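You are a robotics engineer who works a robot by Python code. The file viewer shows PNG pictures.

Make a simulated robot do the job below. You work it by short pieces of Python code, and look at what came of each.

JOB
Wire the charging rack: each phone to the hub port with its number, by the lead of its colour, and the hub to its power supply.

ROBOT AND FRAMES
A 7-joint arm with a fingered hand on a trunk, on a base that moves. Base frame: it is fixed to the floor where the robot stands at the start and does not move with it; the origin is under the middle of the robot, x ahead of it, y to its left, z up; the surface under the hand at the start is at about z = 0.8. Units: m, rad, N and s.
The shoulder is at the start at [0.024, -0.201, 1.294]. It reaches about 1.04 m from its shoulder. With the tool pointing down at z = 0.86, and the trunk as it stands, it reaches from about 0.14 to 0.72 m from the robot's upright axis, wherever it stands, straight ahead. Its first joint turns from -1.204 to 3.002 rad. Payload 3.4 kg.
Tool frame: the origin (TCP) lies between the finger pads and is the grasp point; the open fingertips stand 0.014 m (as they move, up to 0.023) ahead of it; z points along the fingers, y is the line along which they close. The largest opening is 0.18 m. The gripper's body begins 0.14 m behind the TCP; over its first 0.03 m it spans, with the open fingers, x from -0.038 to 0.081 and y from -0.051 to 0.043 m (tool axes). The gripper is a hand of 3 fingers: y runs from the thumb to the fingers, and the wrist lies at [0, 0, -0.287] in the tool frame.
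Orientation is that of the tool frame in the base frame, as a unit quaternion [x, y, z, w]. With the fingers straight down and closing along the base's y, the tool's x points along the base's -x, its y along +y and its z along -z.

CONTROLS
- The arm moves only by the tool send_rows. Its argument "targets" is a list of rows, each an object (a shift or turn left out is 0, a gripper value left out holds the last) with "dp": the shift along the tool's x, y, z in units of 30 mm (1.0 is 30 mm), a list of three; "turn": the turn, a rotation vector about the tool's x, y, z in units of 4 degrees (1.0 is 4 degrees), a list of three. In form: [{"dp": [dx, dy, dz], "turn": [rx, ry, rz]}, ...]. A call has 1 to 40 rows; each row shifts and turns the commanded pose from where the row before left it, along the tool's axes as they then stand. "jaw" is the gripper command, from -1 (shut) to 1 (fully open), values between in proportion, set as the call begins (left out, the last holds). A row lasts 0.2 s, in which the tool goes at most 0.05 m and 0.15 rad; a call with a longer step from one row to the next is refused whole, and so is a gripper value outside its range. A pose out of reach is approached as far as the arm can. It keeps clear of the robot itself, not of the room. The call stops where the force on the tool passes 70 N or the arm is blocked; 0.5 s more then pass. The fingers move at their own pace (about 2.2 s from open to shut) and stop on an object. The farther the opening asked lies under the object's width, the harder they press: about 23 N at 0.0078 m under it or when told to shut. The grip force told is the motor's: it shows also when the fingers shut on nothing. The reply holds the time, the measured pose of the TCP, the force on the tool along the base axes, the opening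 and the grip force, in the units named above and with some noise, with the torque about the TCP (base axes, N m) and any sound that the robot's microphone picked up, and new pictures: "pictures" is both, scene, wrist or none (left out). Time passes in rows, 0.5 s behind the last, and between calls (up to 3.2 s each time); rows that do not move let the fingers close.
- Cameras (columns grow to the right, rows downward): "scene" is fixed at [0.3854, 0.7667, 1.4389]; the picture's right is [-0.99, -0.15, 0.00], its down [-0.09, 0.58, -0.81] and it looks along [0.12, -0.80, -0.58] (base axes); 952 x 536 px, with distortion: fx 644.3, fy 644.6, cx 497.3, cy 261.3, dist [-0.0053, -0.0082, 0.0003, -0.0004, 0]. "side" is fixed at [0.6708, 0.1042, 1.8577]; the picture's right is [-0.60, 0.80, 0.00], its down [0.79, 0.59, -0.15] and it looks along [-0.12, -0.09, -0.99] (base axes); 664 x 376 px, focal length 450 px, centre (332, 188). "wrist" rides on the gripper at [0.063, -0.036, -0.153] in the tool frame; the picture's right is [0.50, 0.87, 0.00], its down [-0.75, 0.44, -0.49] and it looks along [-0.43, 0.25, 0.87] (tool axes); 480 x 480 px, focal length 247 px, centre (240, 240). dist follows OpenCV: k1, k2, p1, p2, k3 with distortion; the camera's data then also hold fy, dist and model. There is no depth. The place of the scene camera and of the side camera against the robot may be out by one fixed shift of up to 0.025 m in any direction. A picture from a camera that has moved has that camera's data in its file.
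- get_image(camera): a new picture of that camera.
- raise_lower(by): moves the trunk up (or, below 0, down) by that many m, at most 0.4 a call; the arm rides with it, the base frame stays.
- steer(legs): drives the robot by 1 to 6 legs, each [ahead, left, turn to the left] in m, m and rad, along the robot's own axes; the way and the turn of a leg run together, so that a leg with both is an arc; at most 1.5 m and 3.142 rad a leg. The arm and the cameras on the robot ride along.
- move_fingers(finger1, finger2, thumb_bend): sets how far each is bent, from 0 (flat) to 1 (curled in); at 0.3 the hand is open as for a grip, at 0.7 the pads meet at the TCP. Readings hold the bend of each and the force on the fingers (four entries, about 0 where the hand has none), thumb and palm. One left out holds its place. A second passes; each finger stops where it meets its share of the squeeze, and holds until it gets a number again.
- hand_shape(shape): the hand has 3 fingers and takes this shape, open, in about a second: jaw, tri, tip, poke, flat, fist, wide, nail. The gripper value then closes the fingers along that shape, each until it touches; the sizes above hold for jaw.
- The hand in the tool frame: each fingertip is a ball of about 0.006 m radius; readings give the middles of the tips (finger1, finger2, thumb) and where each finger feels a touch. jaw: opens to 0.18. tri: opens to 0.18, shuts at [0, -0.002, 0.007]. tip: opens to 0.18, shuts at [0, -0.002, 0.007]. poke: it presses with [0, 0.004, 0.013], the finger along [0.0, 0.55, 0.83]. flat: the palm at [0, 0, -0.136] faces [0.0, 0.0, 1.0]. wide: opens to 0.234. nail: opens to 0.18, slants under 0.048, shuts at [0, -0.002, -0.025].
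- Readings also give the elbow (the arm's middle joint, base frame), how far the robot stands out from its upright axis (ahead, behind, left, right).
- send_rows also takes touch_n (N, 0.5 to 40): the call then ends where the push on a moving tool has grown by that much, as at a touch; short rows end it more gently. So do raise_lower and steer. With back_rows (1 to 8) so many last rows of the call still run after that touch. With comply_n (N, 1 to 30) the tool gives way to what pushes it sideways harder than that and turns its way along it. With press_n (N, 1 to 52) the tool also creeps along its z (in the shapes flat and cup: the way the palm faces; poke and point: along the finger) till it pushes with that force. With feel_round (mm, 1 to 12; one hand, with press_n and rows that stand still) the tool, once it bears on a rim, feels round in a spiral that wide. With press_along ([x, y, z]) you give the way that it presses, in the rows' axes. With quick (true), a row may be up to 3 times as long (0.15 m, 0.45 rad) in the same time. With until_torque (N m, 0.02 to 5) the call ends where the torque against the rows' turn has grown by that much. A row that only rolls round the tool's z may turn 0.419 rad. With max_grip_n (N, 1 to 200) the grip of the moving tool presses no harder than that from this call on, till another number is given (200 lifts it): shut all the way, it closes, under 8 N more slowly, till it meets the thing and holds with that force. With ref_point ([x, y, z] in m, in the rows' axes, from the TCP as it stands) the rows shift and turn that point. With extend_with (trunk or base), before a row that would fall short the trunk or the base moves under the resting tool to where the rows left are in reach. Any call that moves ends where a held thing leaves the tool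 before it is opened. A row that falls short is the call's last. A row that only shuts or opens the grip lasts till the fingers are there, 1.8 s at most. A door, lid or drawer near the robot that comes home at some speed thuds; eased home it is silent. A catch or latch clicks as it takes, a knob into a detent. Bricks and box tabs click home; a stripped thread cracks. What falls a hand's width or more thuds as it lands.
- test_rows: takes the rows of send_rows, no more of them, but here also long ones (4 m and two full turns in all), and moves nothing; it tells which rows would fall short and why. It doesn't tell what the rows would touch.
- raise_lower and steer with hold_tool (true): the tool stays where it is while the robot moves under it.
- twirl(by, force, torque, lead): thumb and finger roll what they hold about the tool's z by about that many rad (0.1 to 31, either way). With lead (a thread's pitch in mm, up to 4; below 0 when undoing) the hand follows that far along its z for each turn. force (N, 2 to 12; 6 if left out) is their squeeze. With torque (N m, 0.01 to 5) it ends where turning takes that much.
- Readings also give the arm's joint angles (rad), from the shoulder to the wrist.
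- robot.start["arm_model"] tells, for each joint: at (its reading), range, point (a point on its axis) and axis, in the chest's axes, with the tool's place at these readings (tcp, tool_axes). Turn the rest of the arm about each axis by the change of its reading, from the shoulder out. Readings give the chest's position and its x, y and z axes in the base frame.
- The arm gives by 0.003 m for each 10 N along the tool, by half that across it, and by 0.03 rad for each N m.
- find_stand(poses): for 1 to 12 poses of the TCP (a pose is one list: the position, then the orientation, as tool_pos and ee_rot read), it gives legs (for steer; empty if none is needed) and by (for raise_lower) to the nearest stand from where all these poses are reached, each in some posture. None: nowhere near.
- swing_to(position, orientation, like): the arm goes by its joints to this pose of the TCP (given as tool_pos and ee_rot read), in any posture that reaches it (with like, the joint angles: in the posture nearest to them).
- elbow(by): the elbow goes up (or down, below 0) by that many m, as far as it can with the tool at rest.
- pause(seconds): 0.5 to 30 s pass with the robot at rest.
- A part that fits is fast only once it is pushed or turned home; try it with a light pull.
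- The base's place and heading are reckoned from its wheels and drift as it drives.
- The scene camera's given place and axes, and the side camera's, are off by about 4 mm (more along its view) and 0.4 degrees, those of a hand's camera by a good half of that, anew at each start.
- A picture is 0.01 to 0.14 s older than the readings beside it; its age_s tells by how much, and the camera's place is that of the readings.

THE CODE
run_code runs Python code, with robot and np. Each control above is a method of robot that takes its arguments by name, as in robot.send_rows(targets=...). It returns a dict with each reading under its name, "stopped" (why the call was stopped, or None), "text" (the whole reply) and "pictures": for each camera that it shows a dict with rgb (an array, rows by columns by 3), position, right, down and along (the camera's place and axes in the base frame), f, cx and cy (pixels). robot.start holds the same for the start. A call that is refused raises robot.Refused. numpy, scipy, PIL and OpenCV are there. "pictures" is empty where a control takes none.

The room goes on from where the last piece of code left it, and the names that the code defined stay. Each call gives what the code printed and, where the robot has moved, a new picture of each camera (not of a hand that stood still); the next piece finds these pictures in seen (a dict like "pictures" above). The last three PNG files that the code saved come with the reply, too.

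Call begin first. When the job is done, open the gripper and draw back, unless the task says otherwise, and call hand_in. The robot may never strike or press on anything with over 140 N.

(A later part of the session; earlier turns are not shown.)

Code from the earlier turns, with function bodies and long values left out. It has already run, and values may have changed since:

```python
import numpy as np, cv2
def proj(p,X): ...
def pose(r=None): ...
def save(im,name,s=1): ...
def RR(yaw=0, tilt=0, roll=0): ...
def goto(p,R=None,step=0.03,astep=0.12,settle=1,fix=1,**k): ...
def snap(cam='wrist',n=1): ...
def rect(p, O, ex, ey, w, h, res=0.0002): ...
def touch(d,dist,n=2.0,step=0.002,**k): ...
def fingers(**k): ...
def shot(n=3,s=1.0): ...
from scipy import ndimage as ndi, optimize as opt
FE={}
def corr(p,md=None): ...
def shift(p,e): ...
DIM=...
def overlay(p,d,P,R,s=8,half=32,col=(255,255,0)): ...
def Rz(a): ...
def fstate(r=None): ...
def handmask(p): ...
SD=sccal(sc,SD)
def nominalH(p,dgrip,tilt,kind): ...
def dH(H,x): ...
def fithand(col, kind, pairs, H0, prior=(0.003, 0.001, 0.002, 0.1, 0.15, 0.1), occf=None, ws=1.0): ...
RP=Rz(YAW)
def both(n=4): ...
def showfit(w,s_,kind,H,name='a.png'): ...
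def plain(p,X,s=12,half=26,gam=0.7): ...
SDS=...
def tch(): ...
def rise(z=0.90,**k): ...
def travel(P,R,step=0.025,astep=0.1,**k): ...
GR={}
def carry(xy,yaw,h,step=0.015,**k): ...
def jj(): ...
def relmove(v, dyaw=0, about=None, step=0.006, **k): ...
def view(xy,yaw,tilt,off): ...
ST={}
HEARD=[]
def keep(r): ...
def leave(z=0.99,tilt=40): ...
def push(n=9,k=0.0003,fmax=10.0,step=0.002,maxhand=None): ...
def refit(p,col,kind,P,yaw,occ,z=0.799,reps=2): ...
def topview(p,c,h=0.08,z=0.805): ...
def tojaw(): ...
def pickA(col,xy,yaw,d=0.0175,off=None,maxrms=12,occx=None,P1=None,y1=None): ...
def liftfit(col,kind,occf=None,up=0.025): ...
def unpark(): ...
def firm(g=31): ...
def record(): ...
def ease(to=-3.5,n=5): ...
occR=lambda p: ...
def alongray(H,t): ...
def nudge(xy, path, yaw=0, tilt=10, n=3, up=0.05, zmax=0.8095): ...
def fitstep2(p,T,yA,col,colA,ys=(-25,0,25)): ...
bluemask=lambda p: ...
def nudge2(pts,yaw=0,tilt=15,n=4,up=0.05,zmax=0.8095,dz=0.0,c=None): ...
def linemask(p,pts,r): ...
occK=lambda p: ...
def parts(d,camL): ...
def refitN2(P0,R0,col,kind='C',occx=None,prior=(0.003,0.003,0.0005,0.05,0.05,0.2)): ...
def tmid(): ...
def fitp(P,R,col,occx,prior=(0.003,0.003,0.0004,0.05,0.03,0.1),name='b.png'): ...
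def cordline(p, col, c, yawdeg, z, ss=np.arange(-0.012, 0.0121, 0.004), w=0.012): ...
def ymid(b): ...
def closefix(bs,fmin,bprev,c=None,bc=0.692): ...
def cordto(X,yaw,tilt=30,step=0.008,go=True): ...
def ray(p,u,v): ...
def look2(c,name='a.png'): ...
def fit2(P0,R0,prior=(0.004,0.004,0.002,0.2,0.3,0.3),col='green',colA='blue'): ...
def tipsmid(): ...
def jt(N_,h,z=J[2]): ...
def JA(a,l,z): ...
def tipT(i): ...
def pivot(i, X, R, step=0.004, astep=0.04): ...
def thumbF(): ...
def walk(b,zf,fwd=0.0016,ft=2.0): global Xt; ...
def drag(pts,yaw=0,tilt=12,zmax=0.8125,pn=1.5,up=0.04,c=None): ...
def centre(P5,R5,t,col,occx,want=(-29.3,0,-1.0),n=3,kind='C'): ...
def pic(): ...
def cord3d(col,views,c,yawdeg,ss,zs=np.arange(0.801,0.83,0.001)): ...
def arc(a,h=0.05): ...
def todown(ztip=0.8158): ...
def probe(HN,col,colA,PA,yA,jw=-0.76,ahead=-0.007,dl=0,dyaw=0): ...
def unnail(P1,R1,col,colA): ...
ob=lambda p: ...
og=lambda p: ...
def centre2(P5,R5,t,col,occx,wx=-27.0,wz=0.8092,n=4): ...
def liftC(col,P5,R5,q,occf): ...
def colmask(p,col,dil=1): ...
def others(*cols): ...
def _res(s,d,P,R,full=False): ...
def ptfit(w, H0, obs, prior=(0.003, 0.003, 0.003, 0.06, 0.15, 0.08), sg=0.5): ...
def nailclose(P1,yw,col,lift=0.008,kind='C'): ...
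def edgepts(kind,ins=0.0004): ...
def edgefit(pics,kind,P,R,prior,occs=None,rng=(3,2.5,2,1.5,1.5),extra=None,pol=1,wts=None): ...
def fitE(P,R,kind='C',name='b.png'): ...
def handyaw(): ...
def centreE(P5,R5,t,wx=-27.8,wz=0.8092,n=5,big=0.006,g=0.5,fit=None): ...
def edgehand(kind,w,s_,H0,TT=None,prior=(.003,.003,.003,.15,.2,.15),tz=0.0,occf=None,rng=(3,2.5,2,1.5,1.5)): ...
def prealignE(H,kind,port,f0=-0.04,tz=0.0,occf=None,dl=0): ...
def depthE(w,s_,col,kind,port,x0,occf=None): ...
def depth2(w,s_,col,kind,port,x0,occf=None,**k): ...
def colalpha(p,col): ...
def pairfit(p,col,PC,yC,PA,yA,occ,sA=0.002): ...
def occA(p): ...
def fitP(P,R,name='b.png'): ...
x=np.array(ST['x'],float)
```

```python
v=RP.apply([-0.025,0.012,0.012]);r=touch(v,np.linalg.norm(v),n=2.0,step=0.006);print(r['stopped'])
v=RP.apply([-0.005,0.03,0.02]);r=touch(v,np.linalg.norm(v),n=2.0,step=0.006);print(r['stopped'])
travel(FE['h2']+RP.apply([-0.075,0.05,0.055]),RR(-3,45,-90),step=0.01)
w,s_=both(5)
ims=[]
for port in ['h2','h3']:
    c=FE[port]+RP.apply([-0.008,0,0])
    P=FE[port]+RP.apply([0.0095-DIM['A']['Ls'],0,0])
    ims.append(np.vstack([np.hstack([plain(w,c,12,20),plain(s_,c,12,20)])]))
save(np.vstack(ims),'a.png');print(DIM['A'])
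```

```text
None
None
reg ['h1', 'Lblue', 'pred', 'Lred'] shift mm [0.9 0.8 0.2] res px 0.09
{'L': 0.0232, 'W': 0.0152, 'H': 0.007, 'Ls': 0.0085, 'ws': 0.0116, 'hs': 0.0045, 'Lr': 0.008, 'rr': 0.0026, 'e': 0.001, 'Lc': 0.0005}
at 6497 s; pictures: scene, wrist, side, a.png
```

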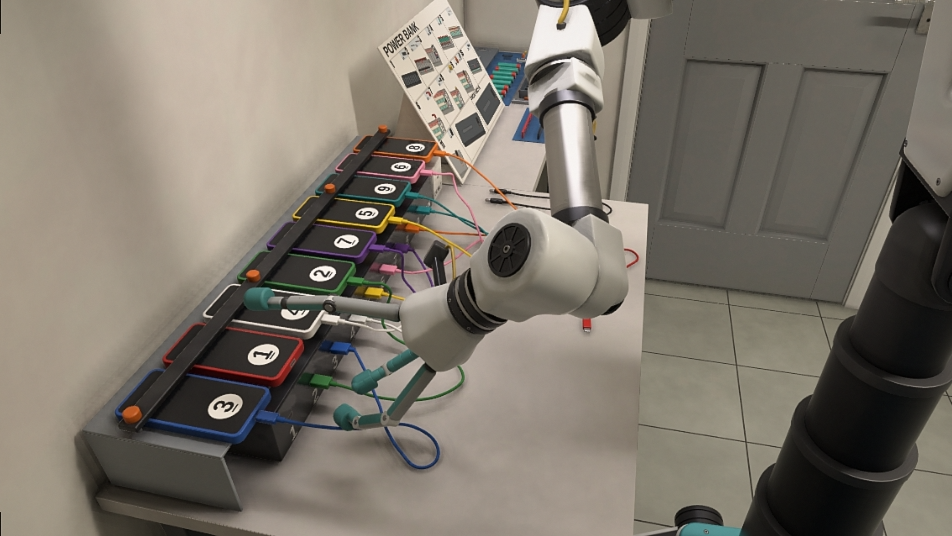

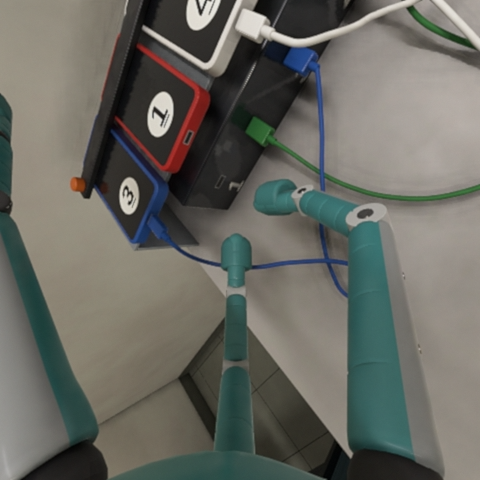

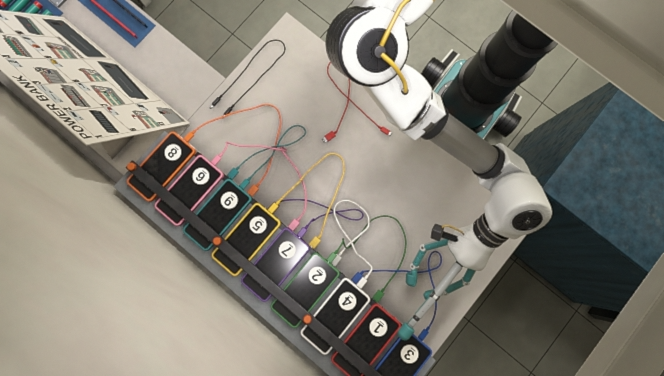

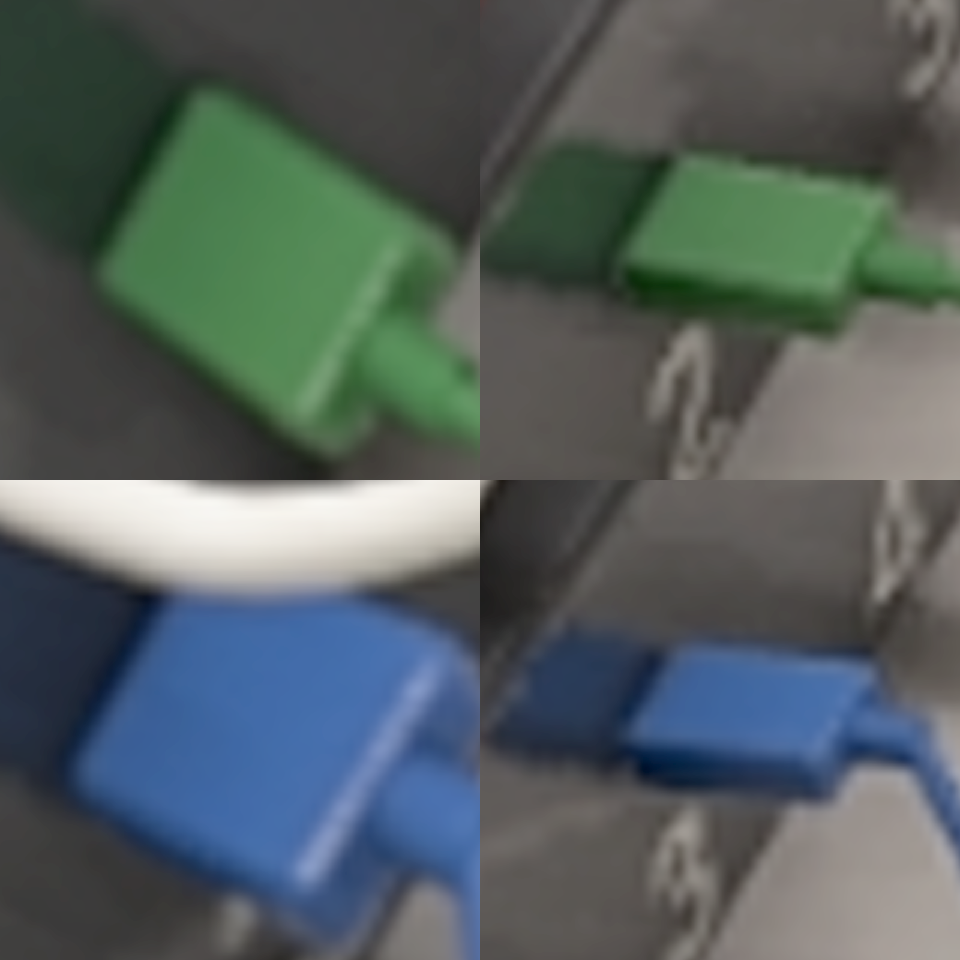

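```python
def croppt(p,cW,k,h,xy):
    u=np.round(np.ravel(proj(p,cW))).astype(int);return np.array([u[0]-h+(xy[0]+0.5)/k-0.5,u[1]-h+(xy[1]+0.5)/k-0.5])
def onz(p,uv,z):
    s=opt.least_squares(lambda x:np.ravel(proj(p,np.r_[x,z]))-uv,[0.6,0.1]);return np.r_[s.x,z]
for port,pw,ps in (('h2',[(98,275),(200,85),(300,420),(405,240)],[(620,262),(680,152)]),('h3',[(70,297),(300,420),(455,165)],[(628,262),(682,165)])):
    c=FE[port]+RP.apply([-0.008,0,0])
    print(port,[(RP.inv().apply(onz(w,croppt(w,c,12,20,x),FE[port][2]+0.0035)-FE[port])*1e3).round(1).tolist() for x in pw],[(RP.inv().apply(onz(s_,croppt(s_,c,12,20,(x[0]-480,x[1])),FE[port][2]+0.0035)-FE[port])*1e3).round(1).tolist() for x in ps])
leave()
travel([0.40,0.15,0.97],RR(-3,40,-90),step=0.02)
p=corr(shot(3,0.6));s_=shift(snap('scene',4),SD)
save(np.hstack([topview(shift(snap('side',6),SDS),(0.42,-0.05),0.36,0.803),topview(s_,(0.42,-0.05),0.36,0.803)]),'a.png')
```

```text
h2 [[-0.1, 7.2, 3.5], [0.1, -7.6, 3.5], [-23.3, 6.9, 3.5], [-23.1, -6.9, 3.5]] [[-0.7, 7.5, 3.5], [0.1, -8.2, 3.5]]
h3 [[0.2, 7.7, 3.5], [-21.6, 8.0, 3.5], [-21.9, -7.3, 3.5]] [[-1.0, 7.7, 3.5], [-0.4, -7.9, 3.5]]
at 6507 s; pictures: scene, wrist, side, a.png
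```

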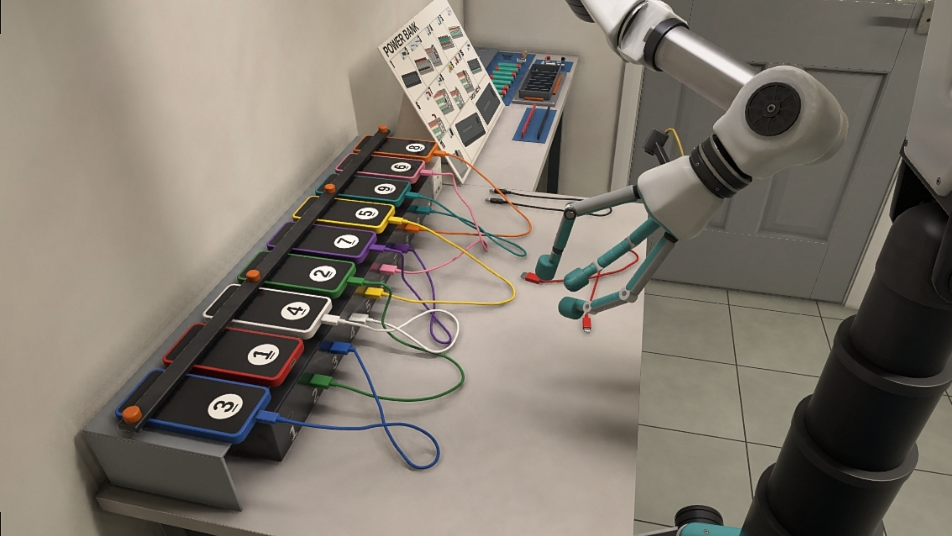

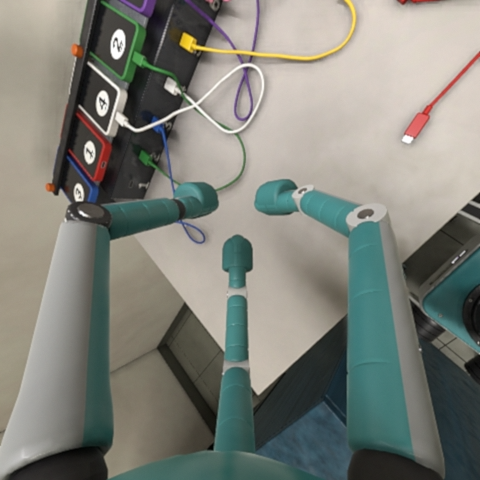

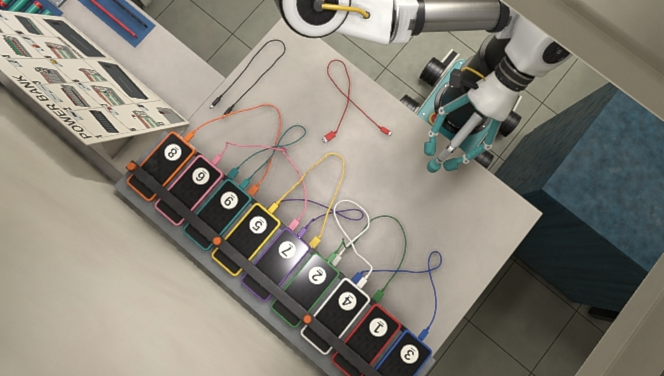

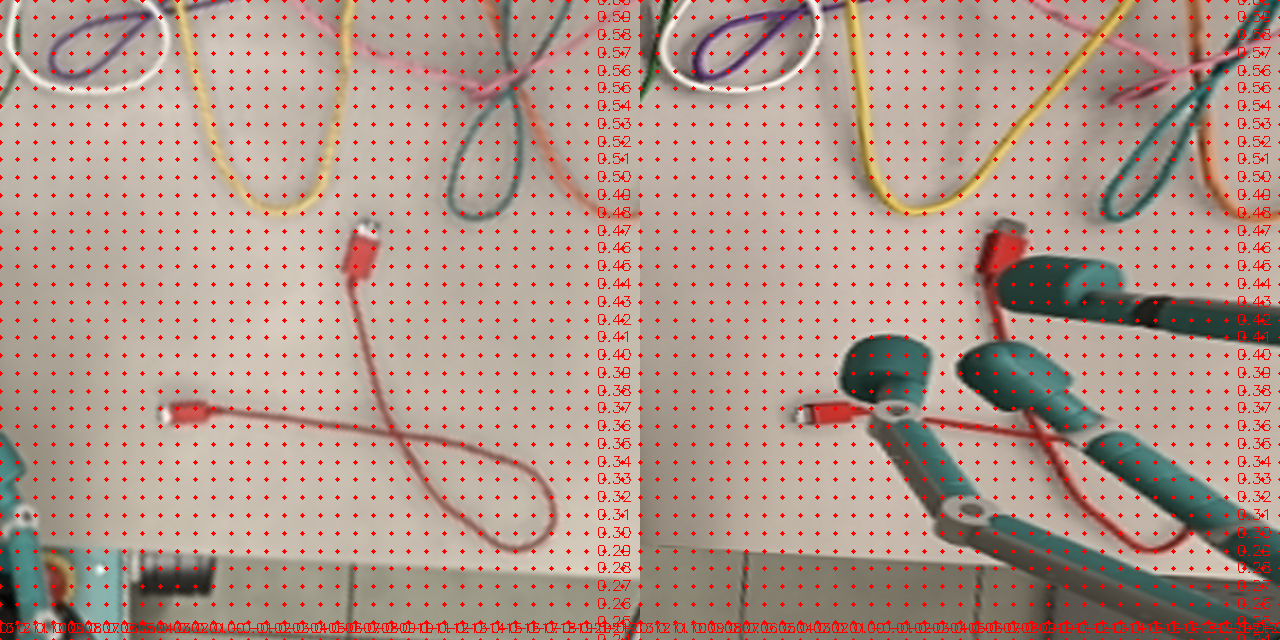

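```python
travel([0.40,0.0,0.95],RR(-3,30,-90),step=0.02)
travel([0.36,-0.035,0.88],RR(-3,20,-90),step=0.015);p=corr(shot(4,0.8));jj()
s_=shift(snap('scene',4),SD)
save(np.hstack([plain(p,np.array([0.355,-0.095,0.803]),12,26),topview(p,(0.38,-0.07),0.26,0.802)[:624]]),'a.png')
```

```text
q [-0.36, 0.19, -0.38, 2.46, -0.13, -1.74, -2.71] elbow [-0.06, -0.1, 1.01]
at 6513 s; pictures: scene, wrist, side, a.png
```

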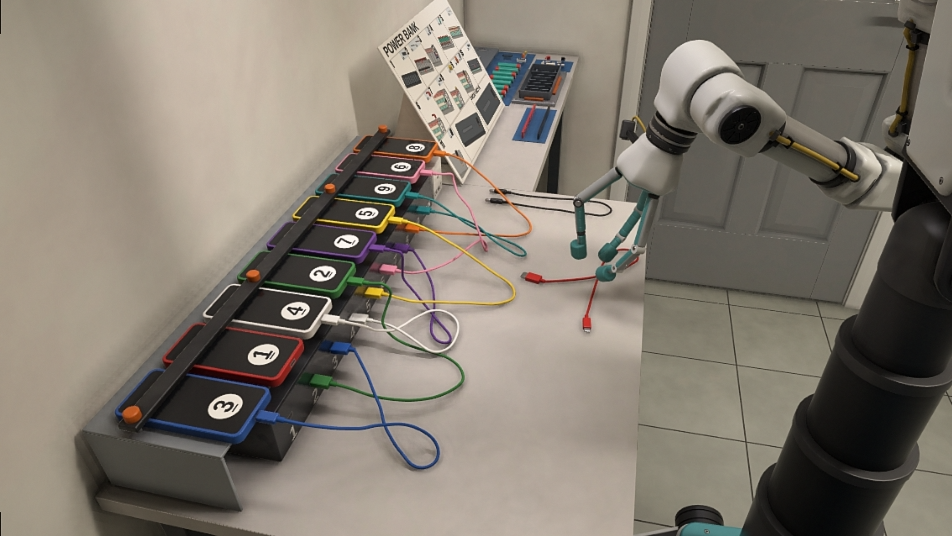

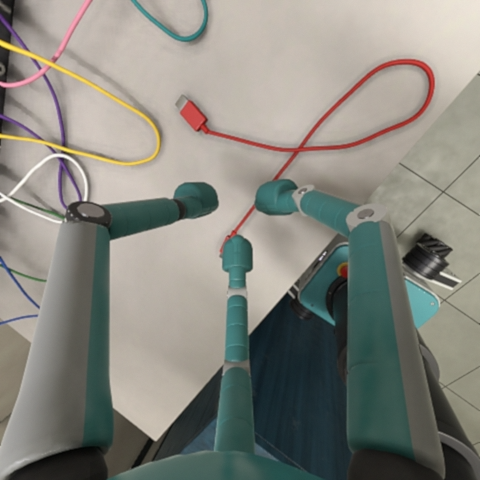

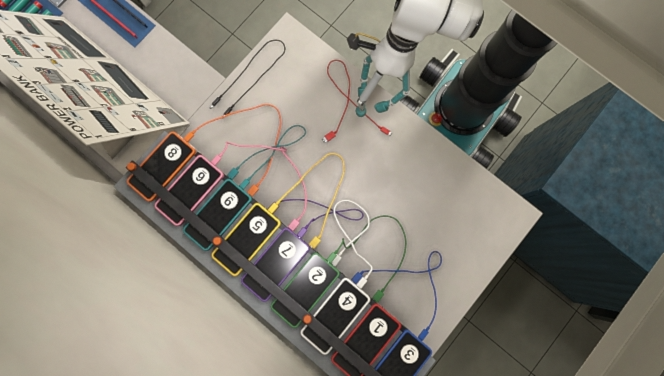

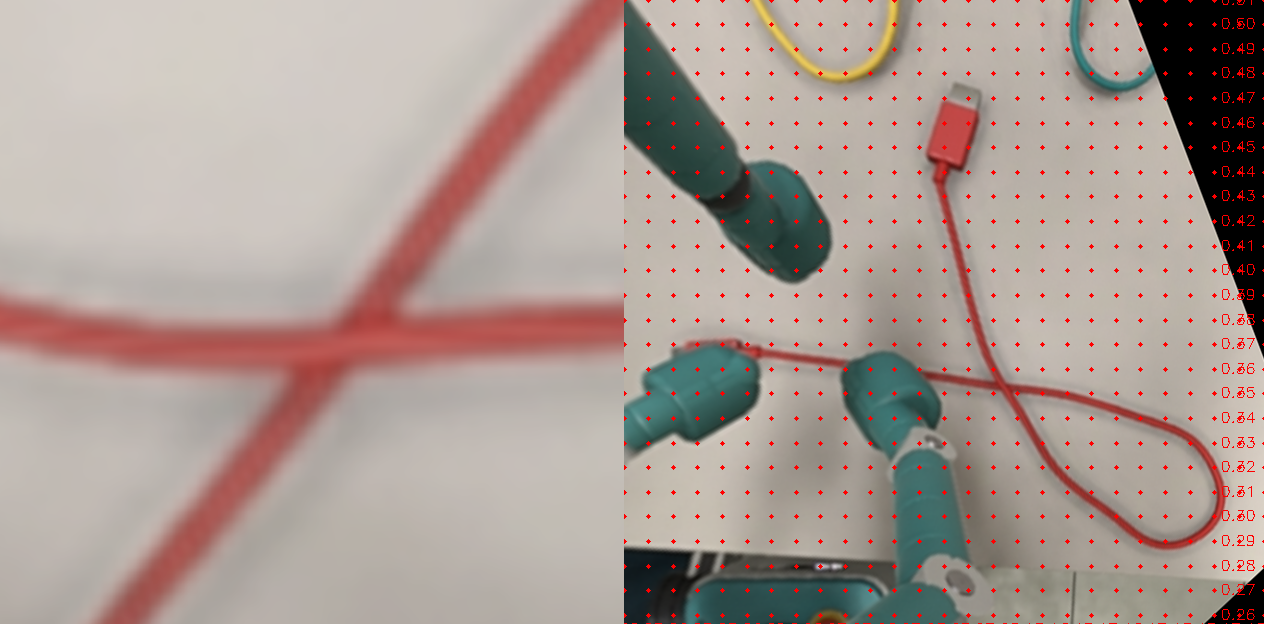

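```python
rise(0.95);travel([0.50,-0.03,0.99],RR(-5,30,-90),step=0.02);jj();unpark()
p=view((0.468,-0.077),-18,45,(-0.05,0.055,0.06));jj()
PA,yA=refit(p,'red','A',np.array([0.467,-0.078]),np.radians(-18),handmask(p),reps=3)
save(overlay(p,DIM['A'],PA,Rz(yA),8,40),'a.png')
```

```text
q [0.05, 0.12, -0.37, 2.36, -0.12, -1.9, -2.72] elbow [0.09, -0.08, 0.99]
q [0.13, 0.26, -0.38, 2.27, -0.0, -1.76, -2.62] elbow [0.12, -0.13, 1.01]
q [-0.38, 0.2, -0.58, 2.13, -0.7, -1.23, -2.16] elbow [-0.07, -0.1, 1.01]
refit red A [ 0.4667 -0.0767] -17.2 rms 8.3
at 6523 s; pictures: scene, wrist, side, a.png
```

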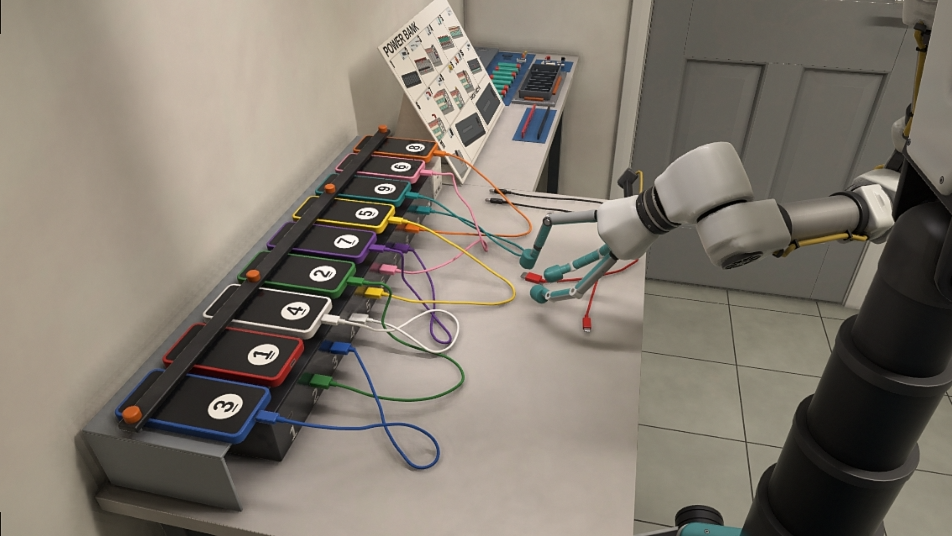

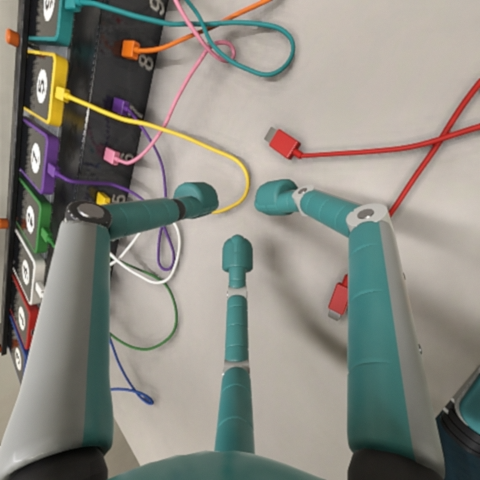

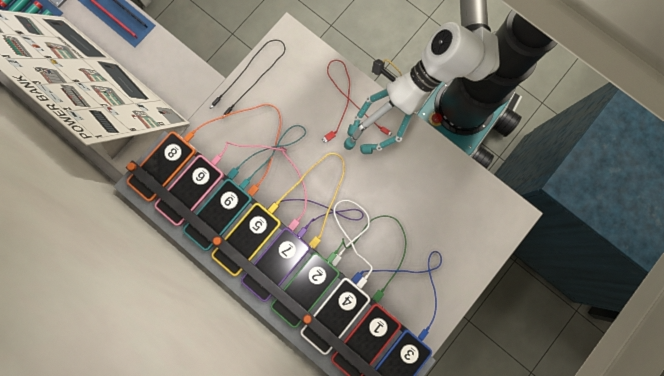

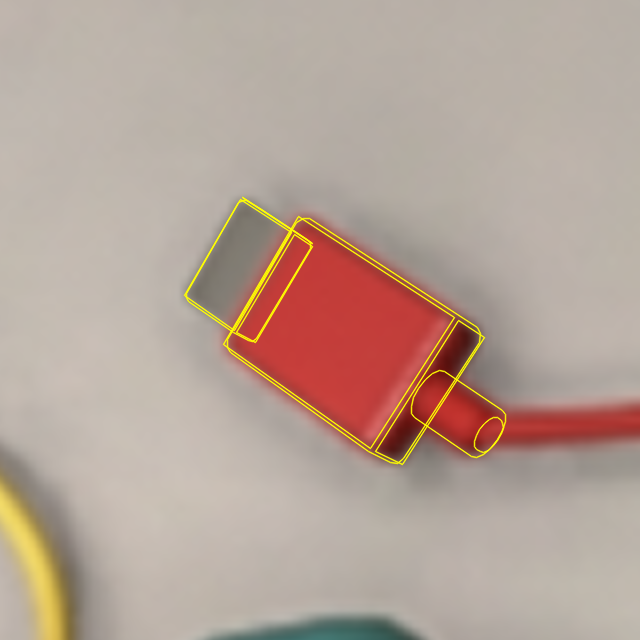

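```python
rise(0.98);travel([0.55,-0.05,1.08],RR(-5,30,-90),step=0.02);jj()
QUP=[1.41,0.11,-2.45,2.0,0.34,-1.48,-0.64]
try:
    r=keep(robot.swing_to(position=[0.55,-0.05,1.08],orientation=list(map(float,RR(-5,30,-90).as_quat())),like=QUP));print(r['stopped'])
except robot.Refused as e: print('refused',e)
jj()
```

```text
q [0.53, 0.68, -0.65, 2.41, 0.52, -1.94, -2.09] elbow [0.22, -0.27, 1.12]
None
q [1.61, 1.05, -1.99, 2.43, 0.74, -1.31, -1.5] elbow [0.26, -0.36, 1.4]
at 6534 s; pictures: scene, wrist, side
```

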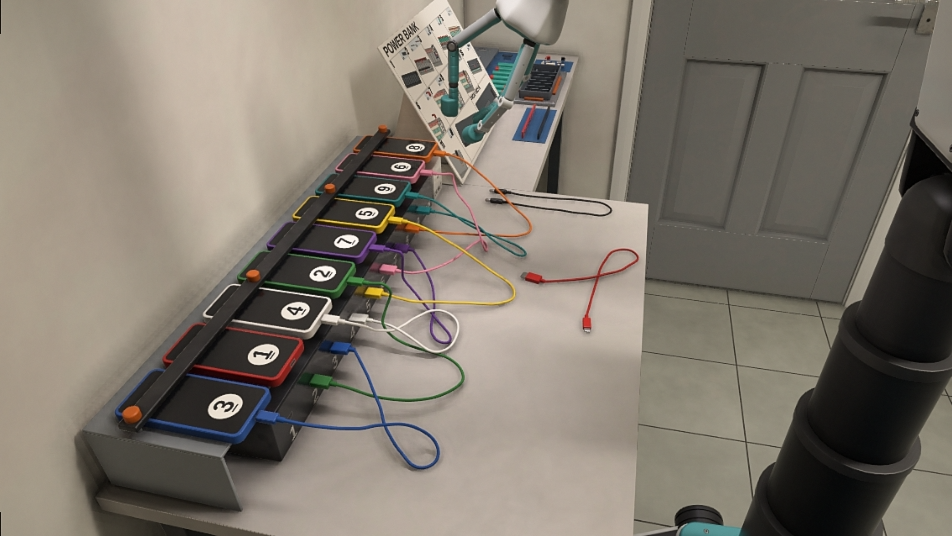

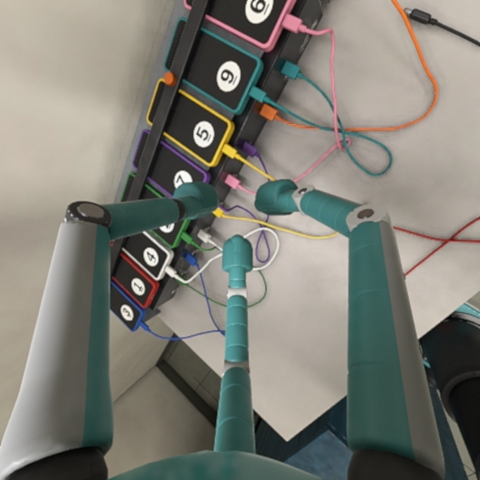

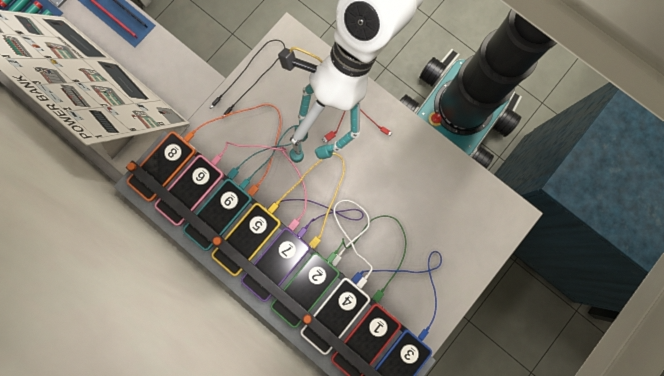

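```python
travel([0.50,-0.03,0.93],RR(-15,40,-90),step=0.02);jj()
p=view(PA[:2],np.degrees(yA),45,(-0.03,0.05,0.06));jj()
PA,yA=refit(p,'red','A',PA,yA,handmask(p),reps=3)
pickA('red',None,None,P1=PA,y1=yA)
H=liftfit('red','A');jj()
```

```text
q [1.19, 0.86, -2.17, 2.3, 0.09, -1.5, -1.02] elbow [0.29, -0.32, 1.28]
q [0.95, 0.76, -2.19, 2.18, -0.15, -1.63, -0.88] elbow [0.27, -0.29, 1.2]
refit red A [ 0.4668 -0.077 ] -17.3 rms 7.5
refit red A [ 0.4676 -0.0769] -17.2 rms 9.8
recheck [-0.6 -0.7  0. ] 0.0
down True [0.8075 0.8064 0.826 ]
seat F [0.2 0.1 1.4] tip z [0.807  0.8059] [0.5, 0.7]
tips [[10.9, 4.0, 4.7], [-14.4, 6.1, 6.3], [0.2, -44.6, 6.8]] f 3.8 3.7 0.1 g 4.2 w 0.0355 F [-0.17, -0.04, 0.28] z 0.8174
   touch [[5.9, 4.0, 5.5], [-9.3, 6.1, 6.3]] below centre [ 0.6 -0. ] tip z [0.8112 0.8087]
tips [[-5.0, 3.9, -0.1], [8.4, -10.4, -4.6], [0.2, -52.1, 6.8]] f 0.0 0.1 0.1 g 0.1 w 0.0399 F [-0.22, -0.6, 1.66] z 0.8177
Traceback (most recent call last):
  File "code664", line 5, in <module>
    H=liftfit('red','A');jj()
  File "code218", line 2, in liftfit
    tighten();tch();relmove(np.array([0,0,up]),step=0.005);held()
    ~~~~~~~^^
  File "code196", line 4, in tighten
    if min(LAST['r']['finger forces'][:2])<0.18*g: raise Bad('no firm grip')
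                                                   ^^^^^^^^^^^^^^^^^^^^^^^^^
Bad: no firm grip
at 6555 s; pictures: scene, wrist, side
```

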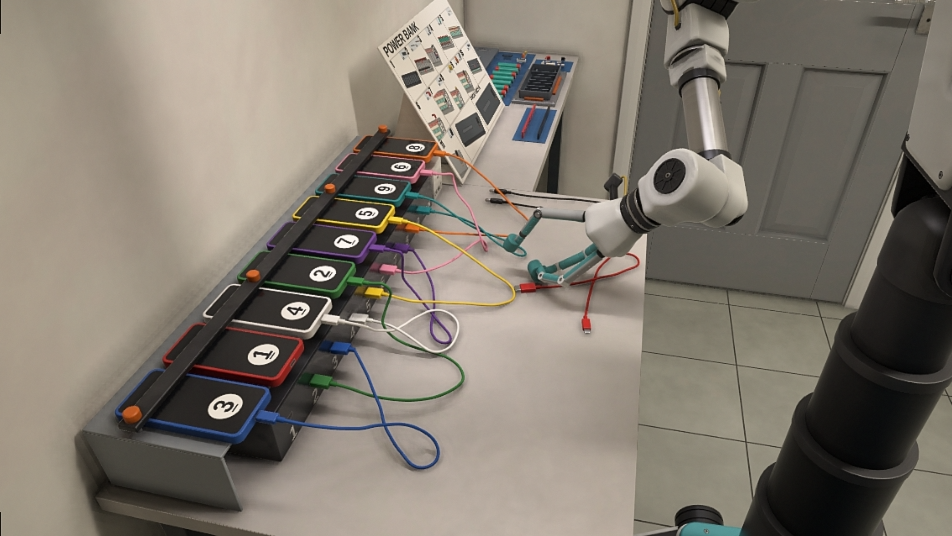

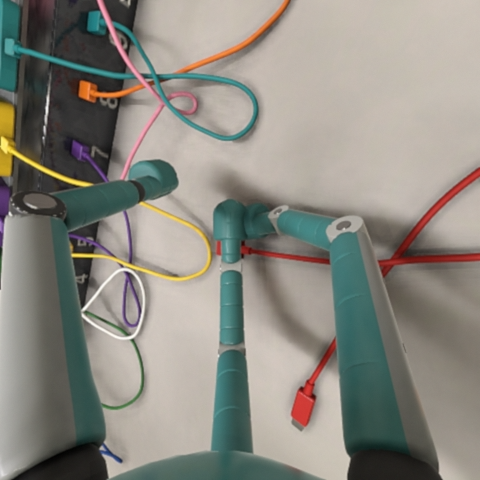

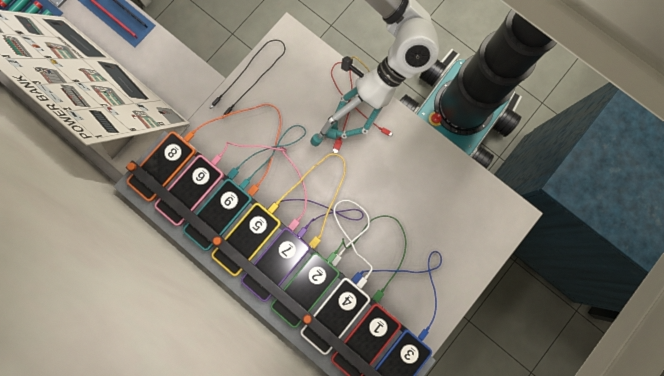

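```python
P,R=pose();goto(P+[0,0,0.04],R,fix=0,step=0.008)
fingers(finger1=0.6,finger2=0.6);tojaw();fstate()
p=view((0.475,-0.045),15,45,(-0.04,0.05,0.06));jj()
PA,yA=refit(p,'red','A',np.array([0.476,-0.042]),np.radians(15),handmask(p),reps=3)
save(np.hstack([topview(p,PA[:2],0.1,0.805),overlay(p,DIM['A'],PA,Rz(yA),8,40)]),'a.png')
```

```text
tips [[19.0, 10.9, 6.4], [-18.9, 10.4, 7.1], [0.0, -20.4, 6.9]] f 0.1 0.0 0.1 g 0.1 w 0.0293 F [0.01, 0.05, -0.18] z 0.8589
q [0.88, 1.09, -2.16, 2.22, -0.53, -1.05, -1.27] elbow [0.19, -0.37, 1.24]
refit red A [ 0.4725 -0.0417] 15.8 rms 10.3
at 6565 s; pictures: scene, wrist, side, a.png
```

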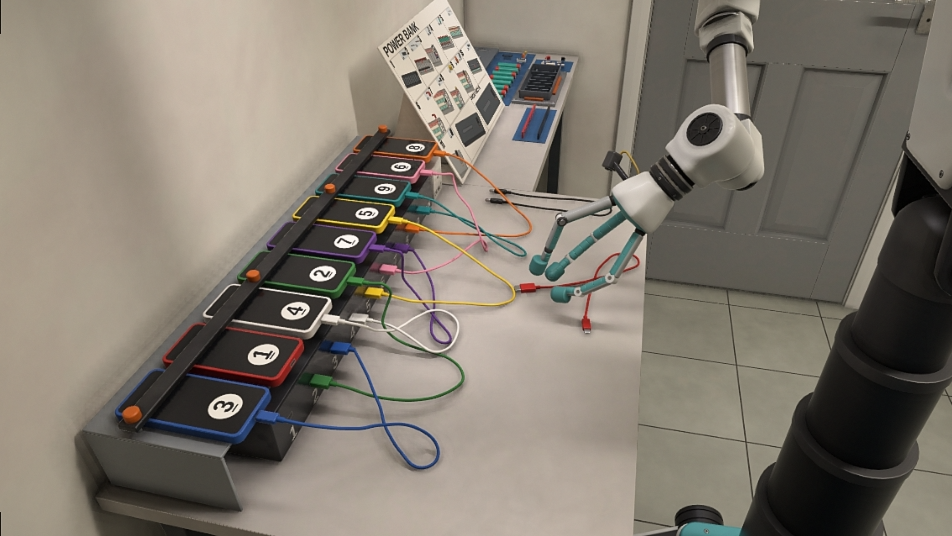

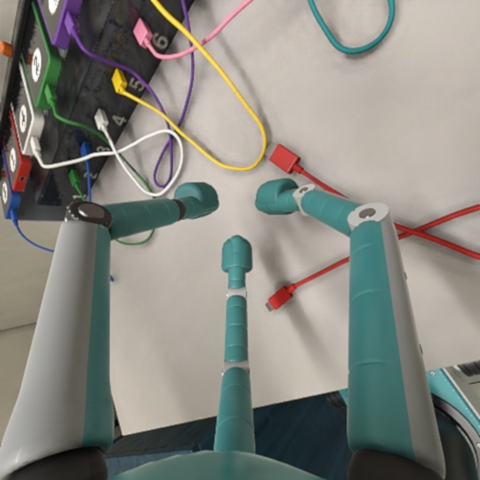

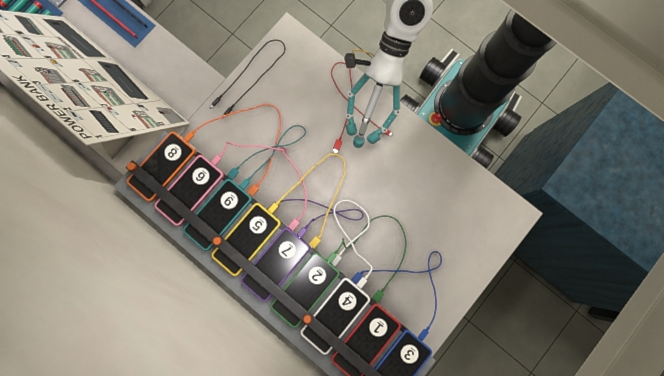

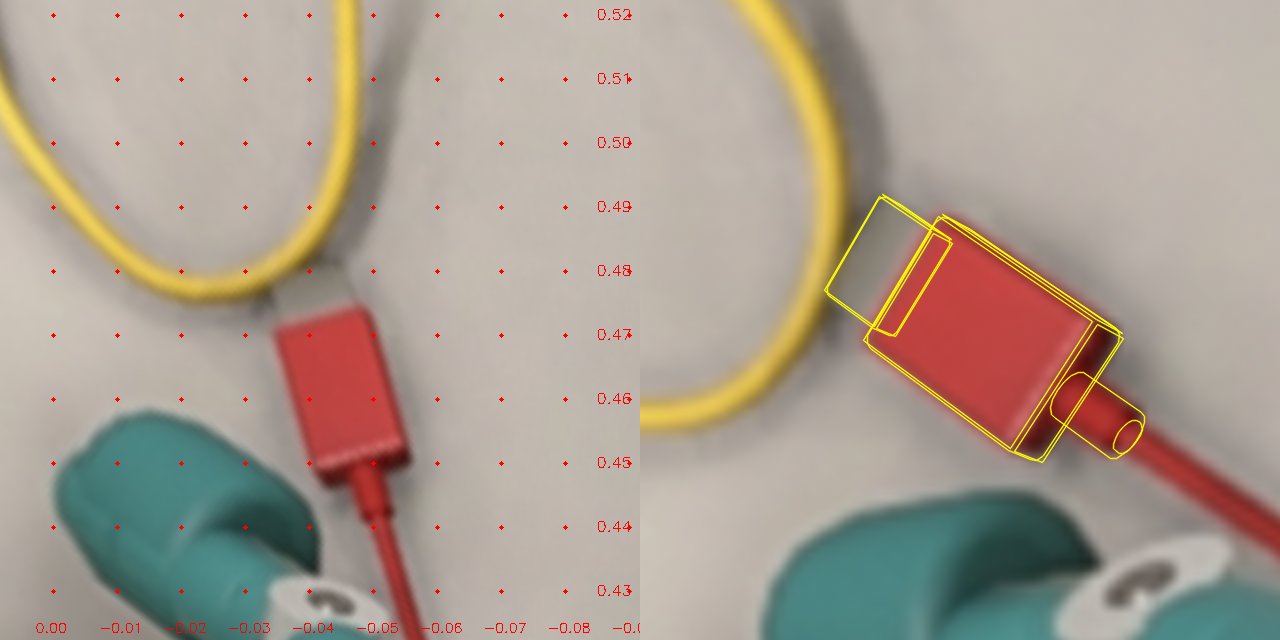

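```python
pickA('red',None,None,P1=PA,y1=yA,occx=lambda p:colmask(p,'yellow'))
relmove([0,0,0.025],step=0.005);fstate();tch()
w,s_=both();H0=dH(nominalH(w,GR['d'],45,'A'),np.array([0,0.001,0.001,0,0,0]))
H=fithand('red','A',[(w,s_)],H0,occf=others('yellow'),prior=(0.003,0.0015,0.002,0.12,0.15,0.15));showfit(w,s_,'A',H);jj()
```

```text
refit red A [ 0.4725 -0.0397] 17.5 rms 18.4
recheck [-2.3 -0.9  0. ] 1.6
down True [0.8079 0.8087 0.828 ]
seat F [-0.6 -0.7  2.4] tip z [0.8083 0.8085] [1.2, 1.5]
tips [[12.4, 6.6, 5.4], [-12.9, 5.9, 6.2], [0.3, -44.9, 6.2]] f 3.0 3.1 0.1 g 2.9 w 0.0372 F [-0.02, 0.03, -0.01] z 0.8178
   touch [[8.2, 6.3, 6.1], [-7.6, 5.8, 5.9]] below centre [ 0.3 -0.2] tip z [0.8093 0.8092]
tips [[12.4, 6.6, 5.4], [-12.9, 5.9, 6.2], [0.3, -44.9, 6.2]] f 3.0 3.2 0.0 g 2.9 w 0.0372 F [-0.8, -0.1, 0.7] z 0.8425
   touch [[8.3, 6.1, 6.4], [-7.8, 6.5, 6.1]] below centre [0.3 0.3] tip z [0.8341 0.834 ]
no rack features
in hand: d(f,l,u) mm [ 4.4  0.7 -2.7] roll,pitch,yaw [-9.7 -5.3 -3.3] +- [0.15 0.2  0.24] [1.3 1.  0.7] rms 8.6
q [0.89, 1.14, -2.11, 2.1, -0.55, -0.86, -1.24] elbow [0.18, -0.38, 1.25]
at 6585 s; pictures: scene, wrist, side, a.png
```

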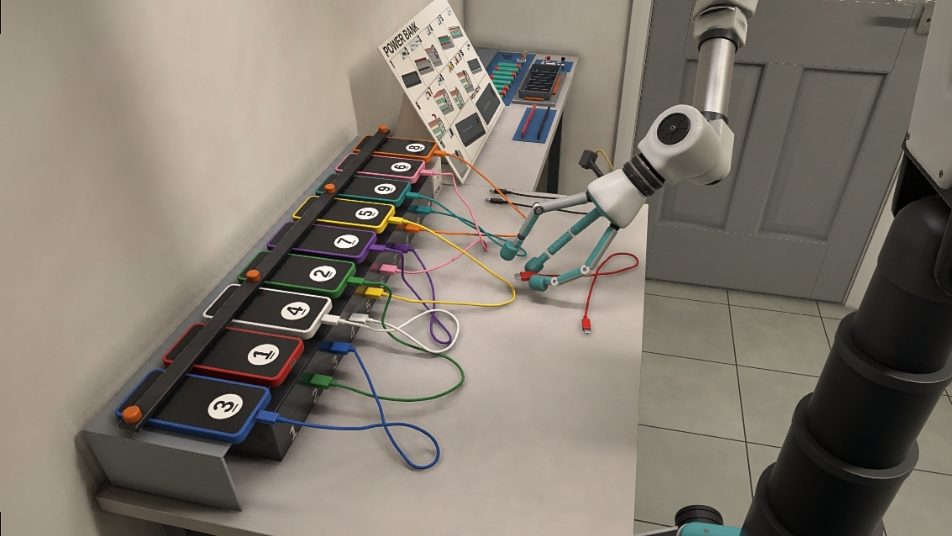

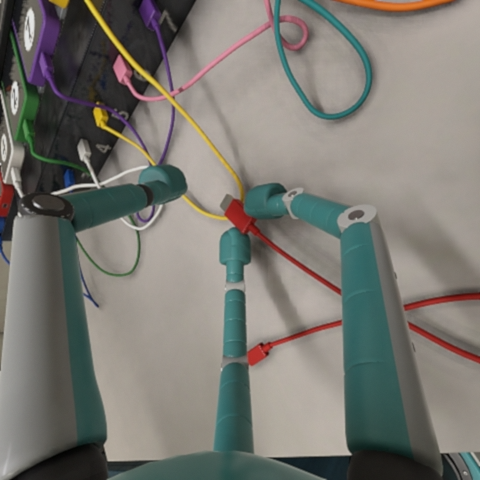

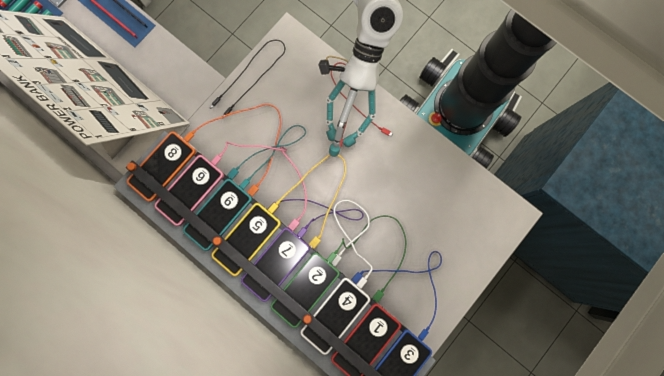

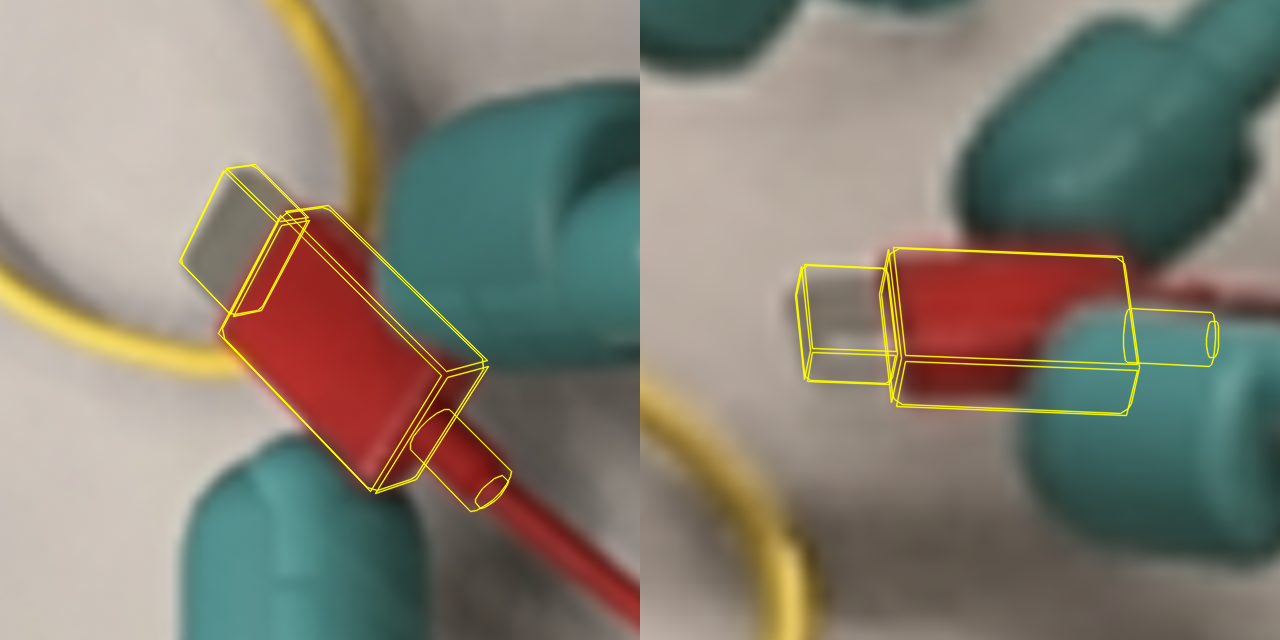

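```python
ims=[]
def tv(c=(0.38,0.0),h=0.40):
    im=rect(shift(snap('scene',2),SD),[c[0],c[1],0.802],[0,-1,0],[-1,0,0],h,h,h/480).copy()[:480,:480];im=np.ascontiguousarray(im)
    for gx in np.arange(np.ceil((c[0]-h/2)*20),np.floor((c[0]+h/2)*20)+1)/20:
        for gy in np.arange(np.ceil((c[1]-h/2)*20),np.floor((c[1]+h/2)*20)+1)/20:
            u=int((c[1]-gy)/h*480+240);v=int((c[0]-gx)/h*480+240);cv2.circle(im,(u,v),2,(0,0,255),-1)
            cv2.putText(im,'%.2f'%gy,(u-15,474),0,0.4,(0,0,255),1)
        cv2.putText(im,'%.2f'%gx,(445,v+4),0,0.4,(0,0,255),1)
    return im
for xy,yw in (((0.44,0.005),35),((0.41,0.04),50),((0.375,0.06),65)):
    carry(xy,yw,0.025,step=0.008);ims.append(tv())
save(np.hstack(ims),'a.png');jj()
```

```text
at [0.44  0.005] 35 0.025 F [0.2, 0.0, 0.0] ff [3.0, 3.1]
at [0.41 0.04] 50 0.025 F [0.2, -0.1, -0.4] ff [3.1, 3.1]
at [0.375 0.06 ] 65 0.025 F [-0.1, -1.3, 0.6] ff [3.1, 3.1]
q [1.0, 1.16, -2.14, 1.99, -0.83, -0.11, -1.52] elbow [0.19, -0.39, 1.27]
at 6591 s; pictures: scene, wrist, side, a.png
```

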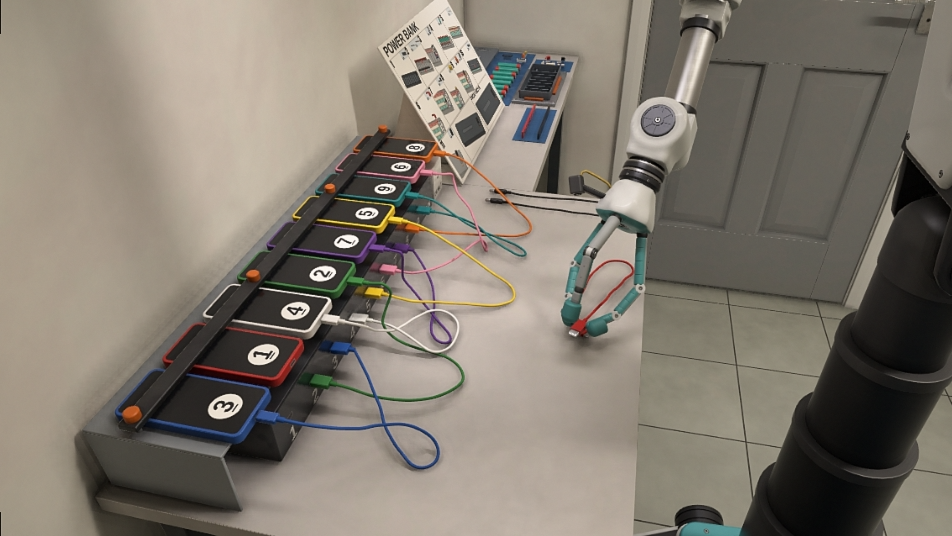

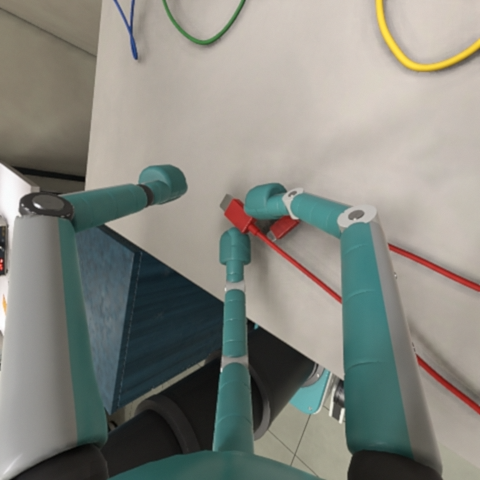

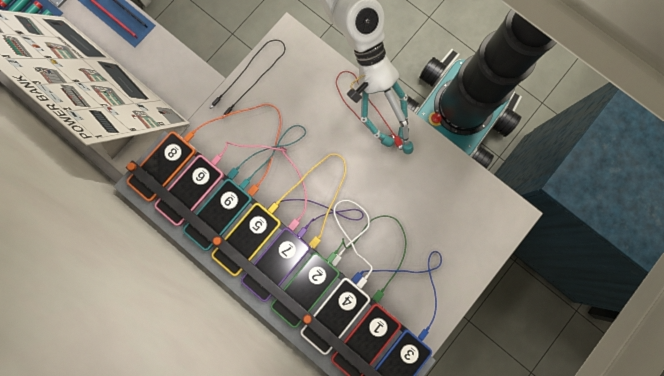

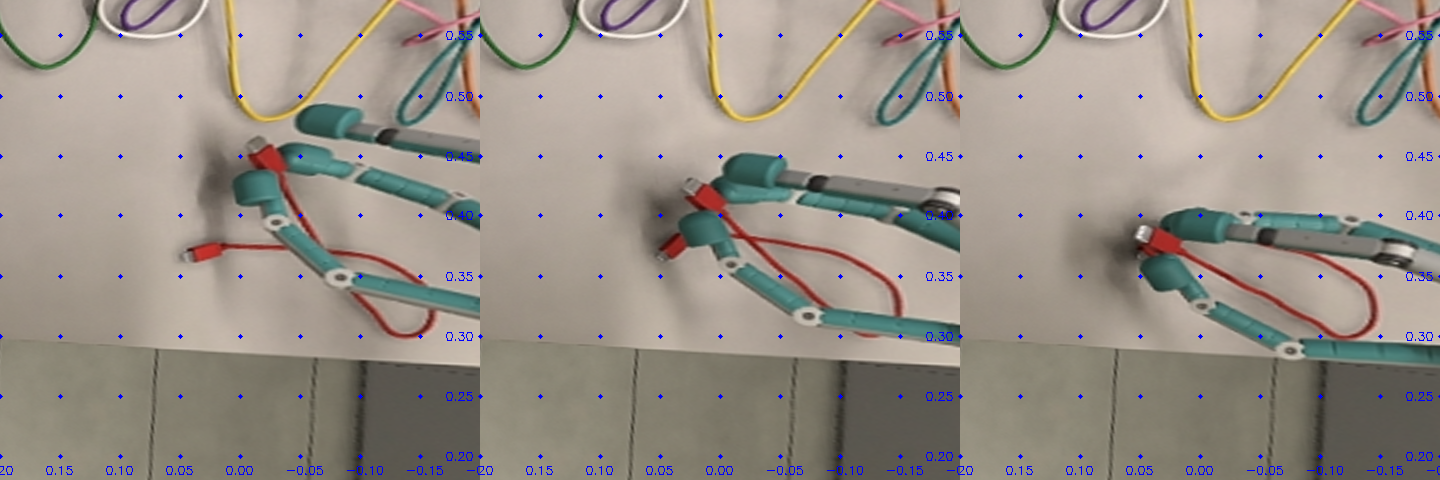

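```python
ims=[]
for xy,yw in (((0.335,0.08),70),((0.33,0.14),65),((0.345,0.20),60)):
    carry(xy,yw,0.025,step=0.008);ims.append(tv((0.38,0.08)))
save(np.hstack(ims),'a.png');jj()
```

```text
at [0.335 0.08 ] 70 0.025 F [-0.5, 0.5, -0.4] ff [3.1, 3.1]
at [0.33 0.14] 65 0.025 F [0.3, -0.5, 0.1] ff [3.1, 3.1]
at [0.345 0.2  ] 60 0.025 F [0.1, 0.3, 0.3] ff [3.1, 3.1]
q [0.94, 0.8, -2.22, 2.13, -0.46, -0.67, -1.75] elbow [0.26, -0.3, 1.19]
at 6597 s; pictures: scene, wrist, side, a.png
```

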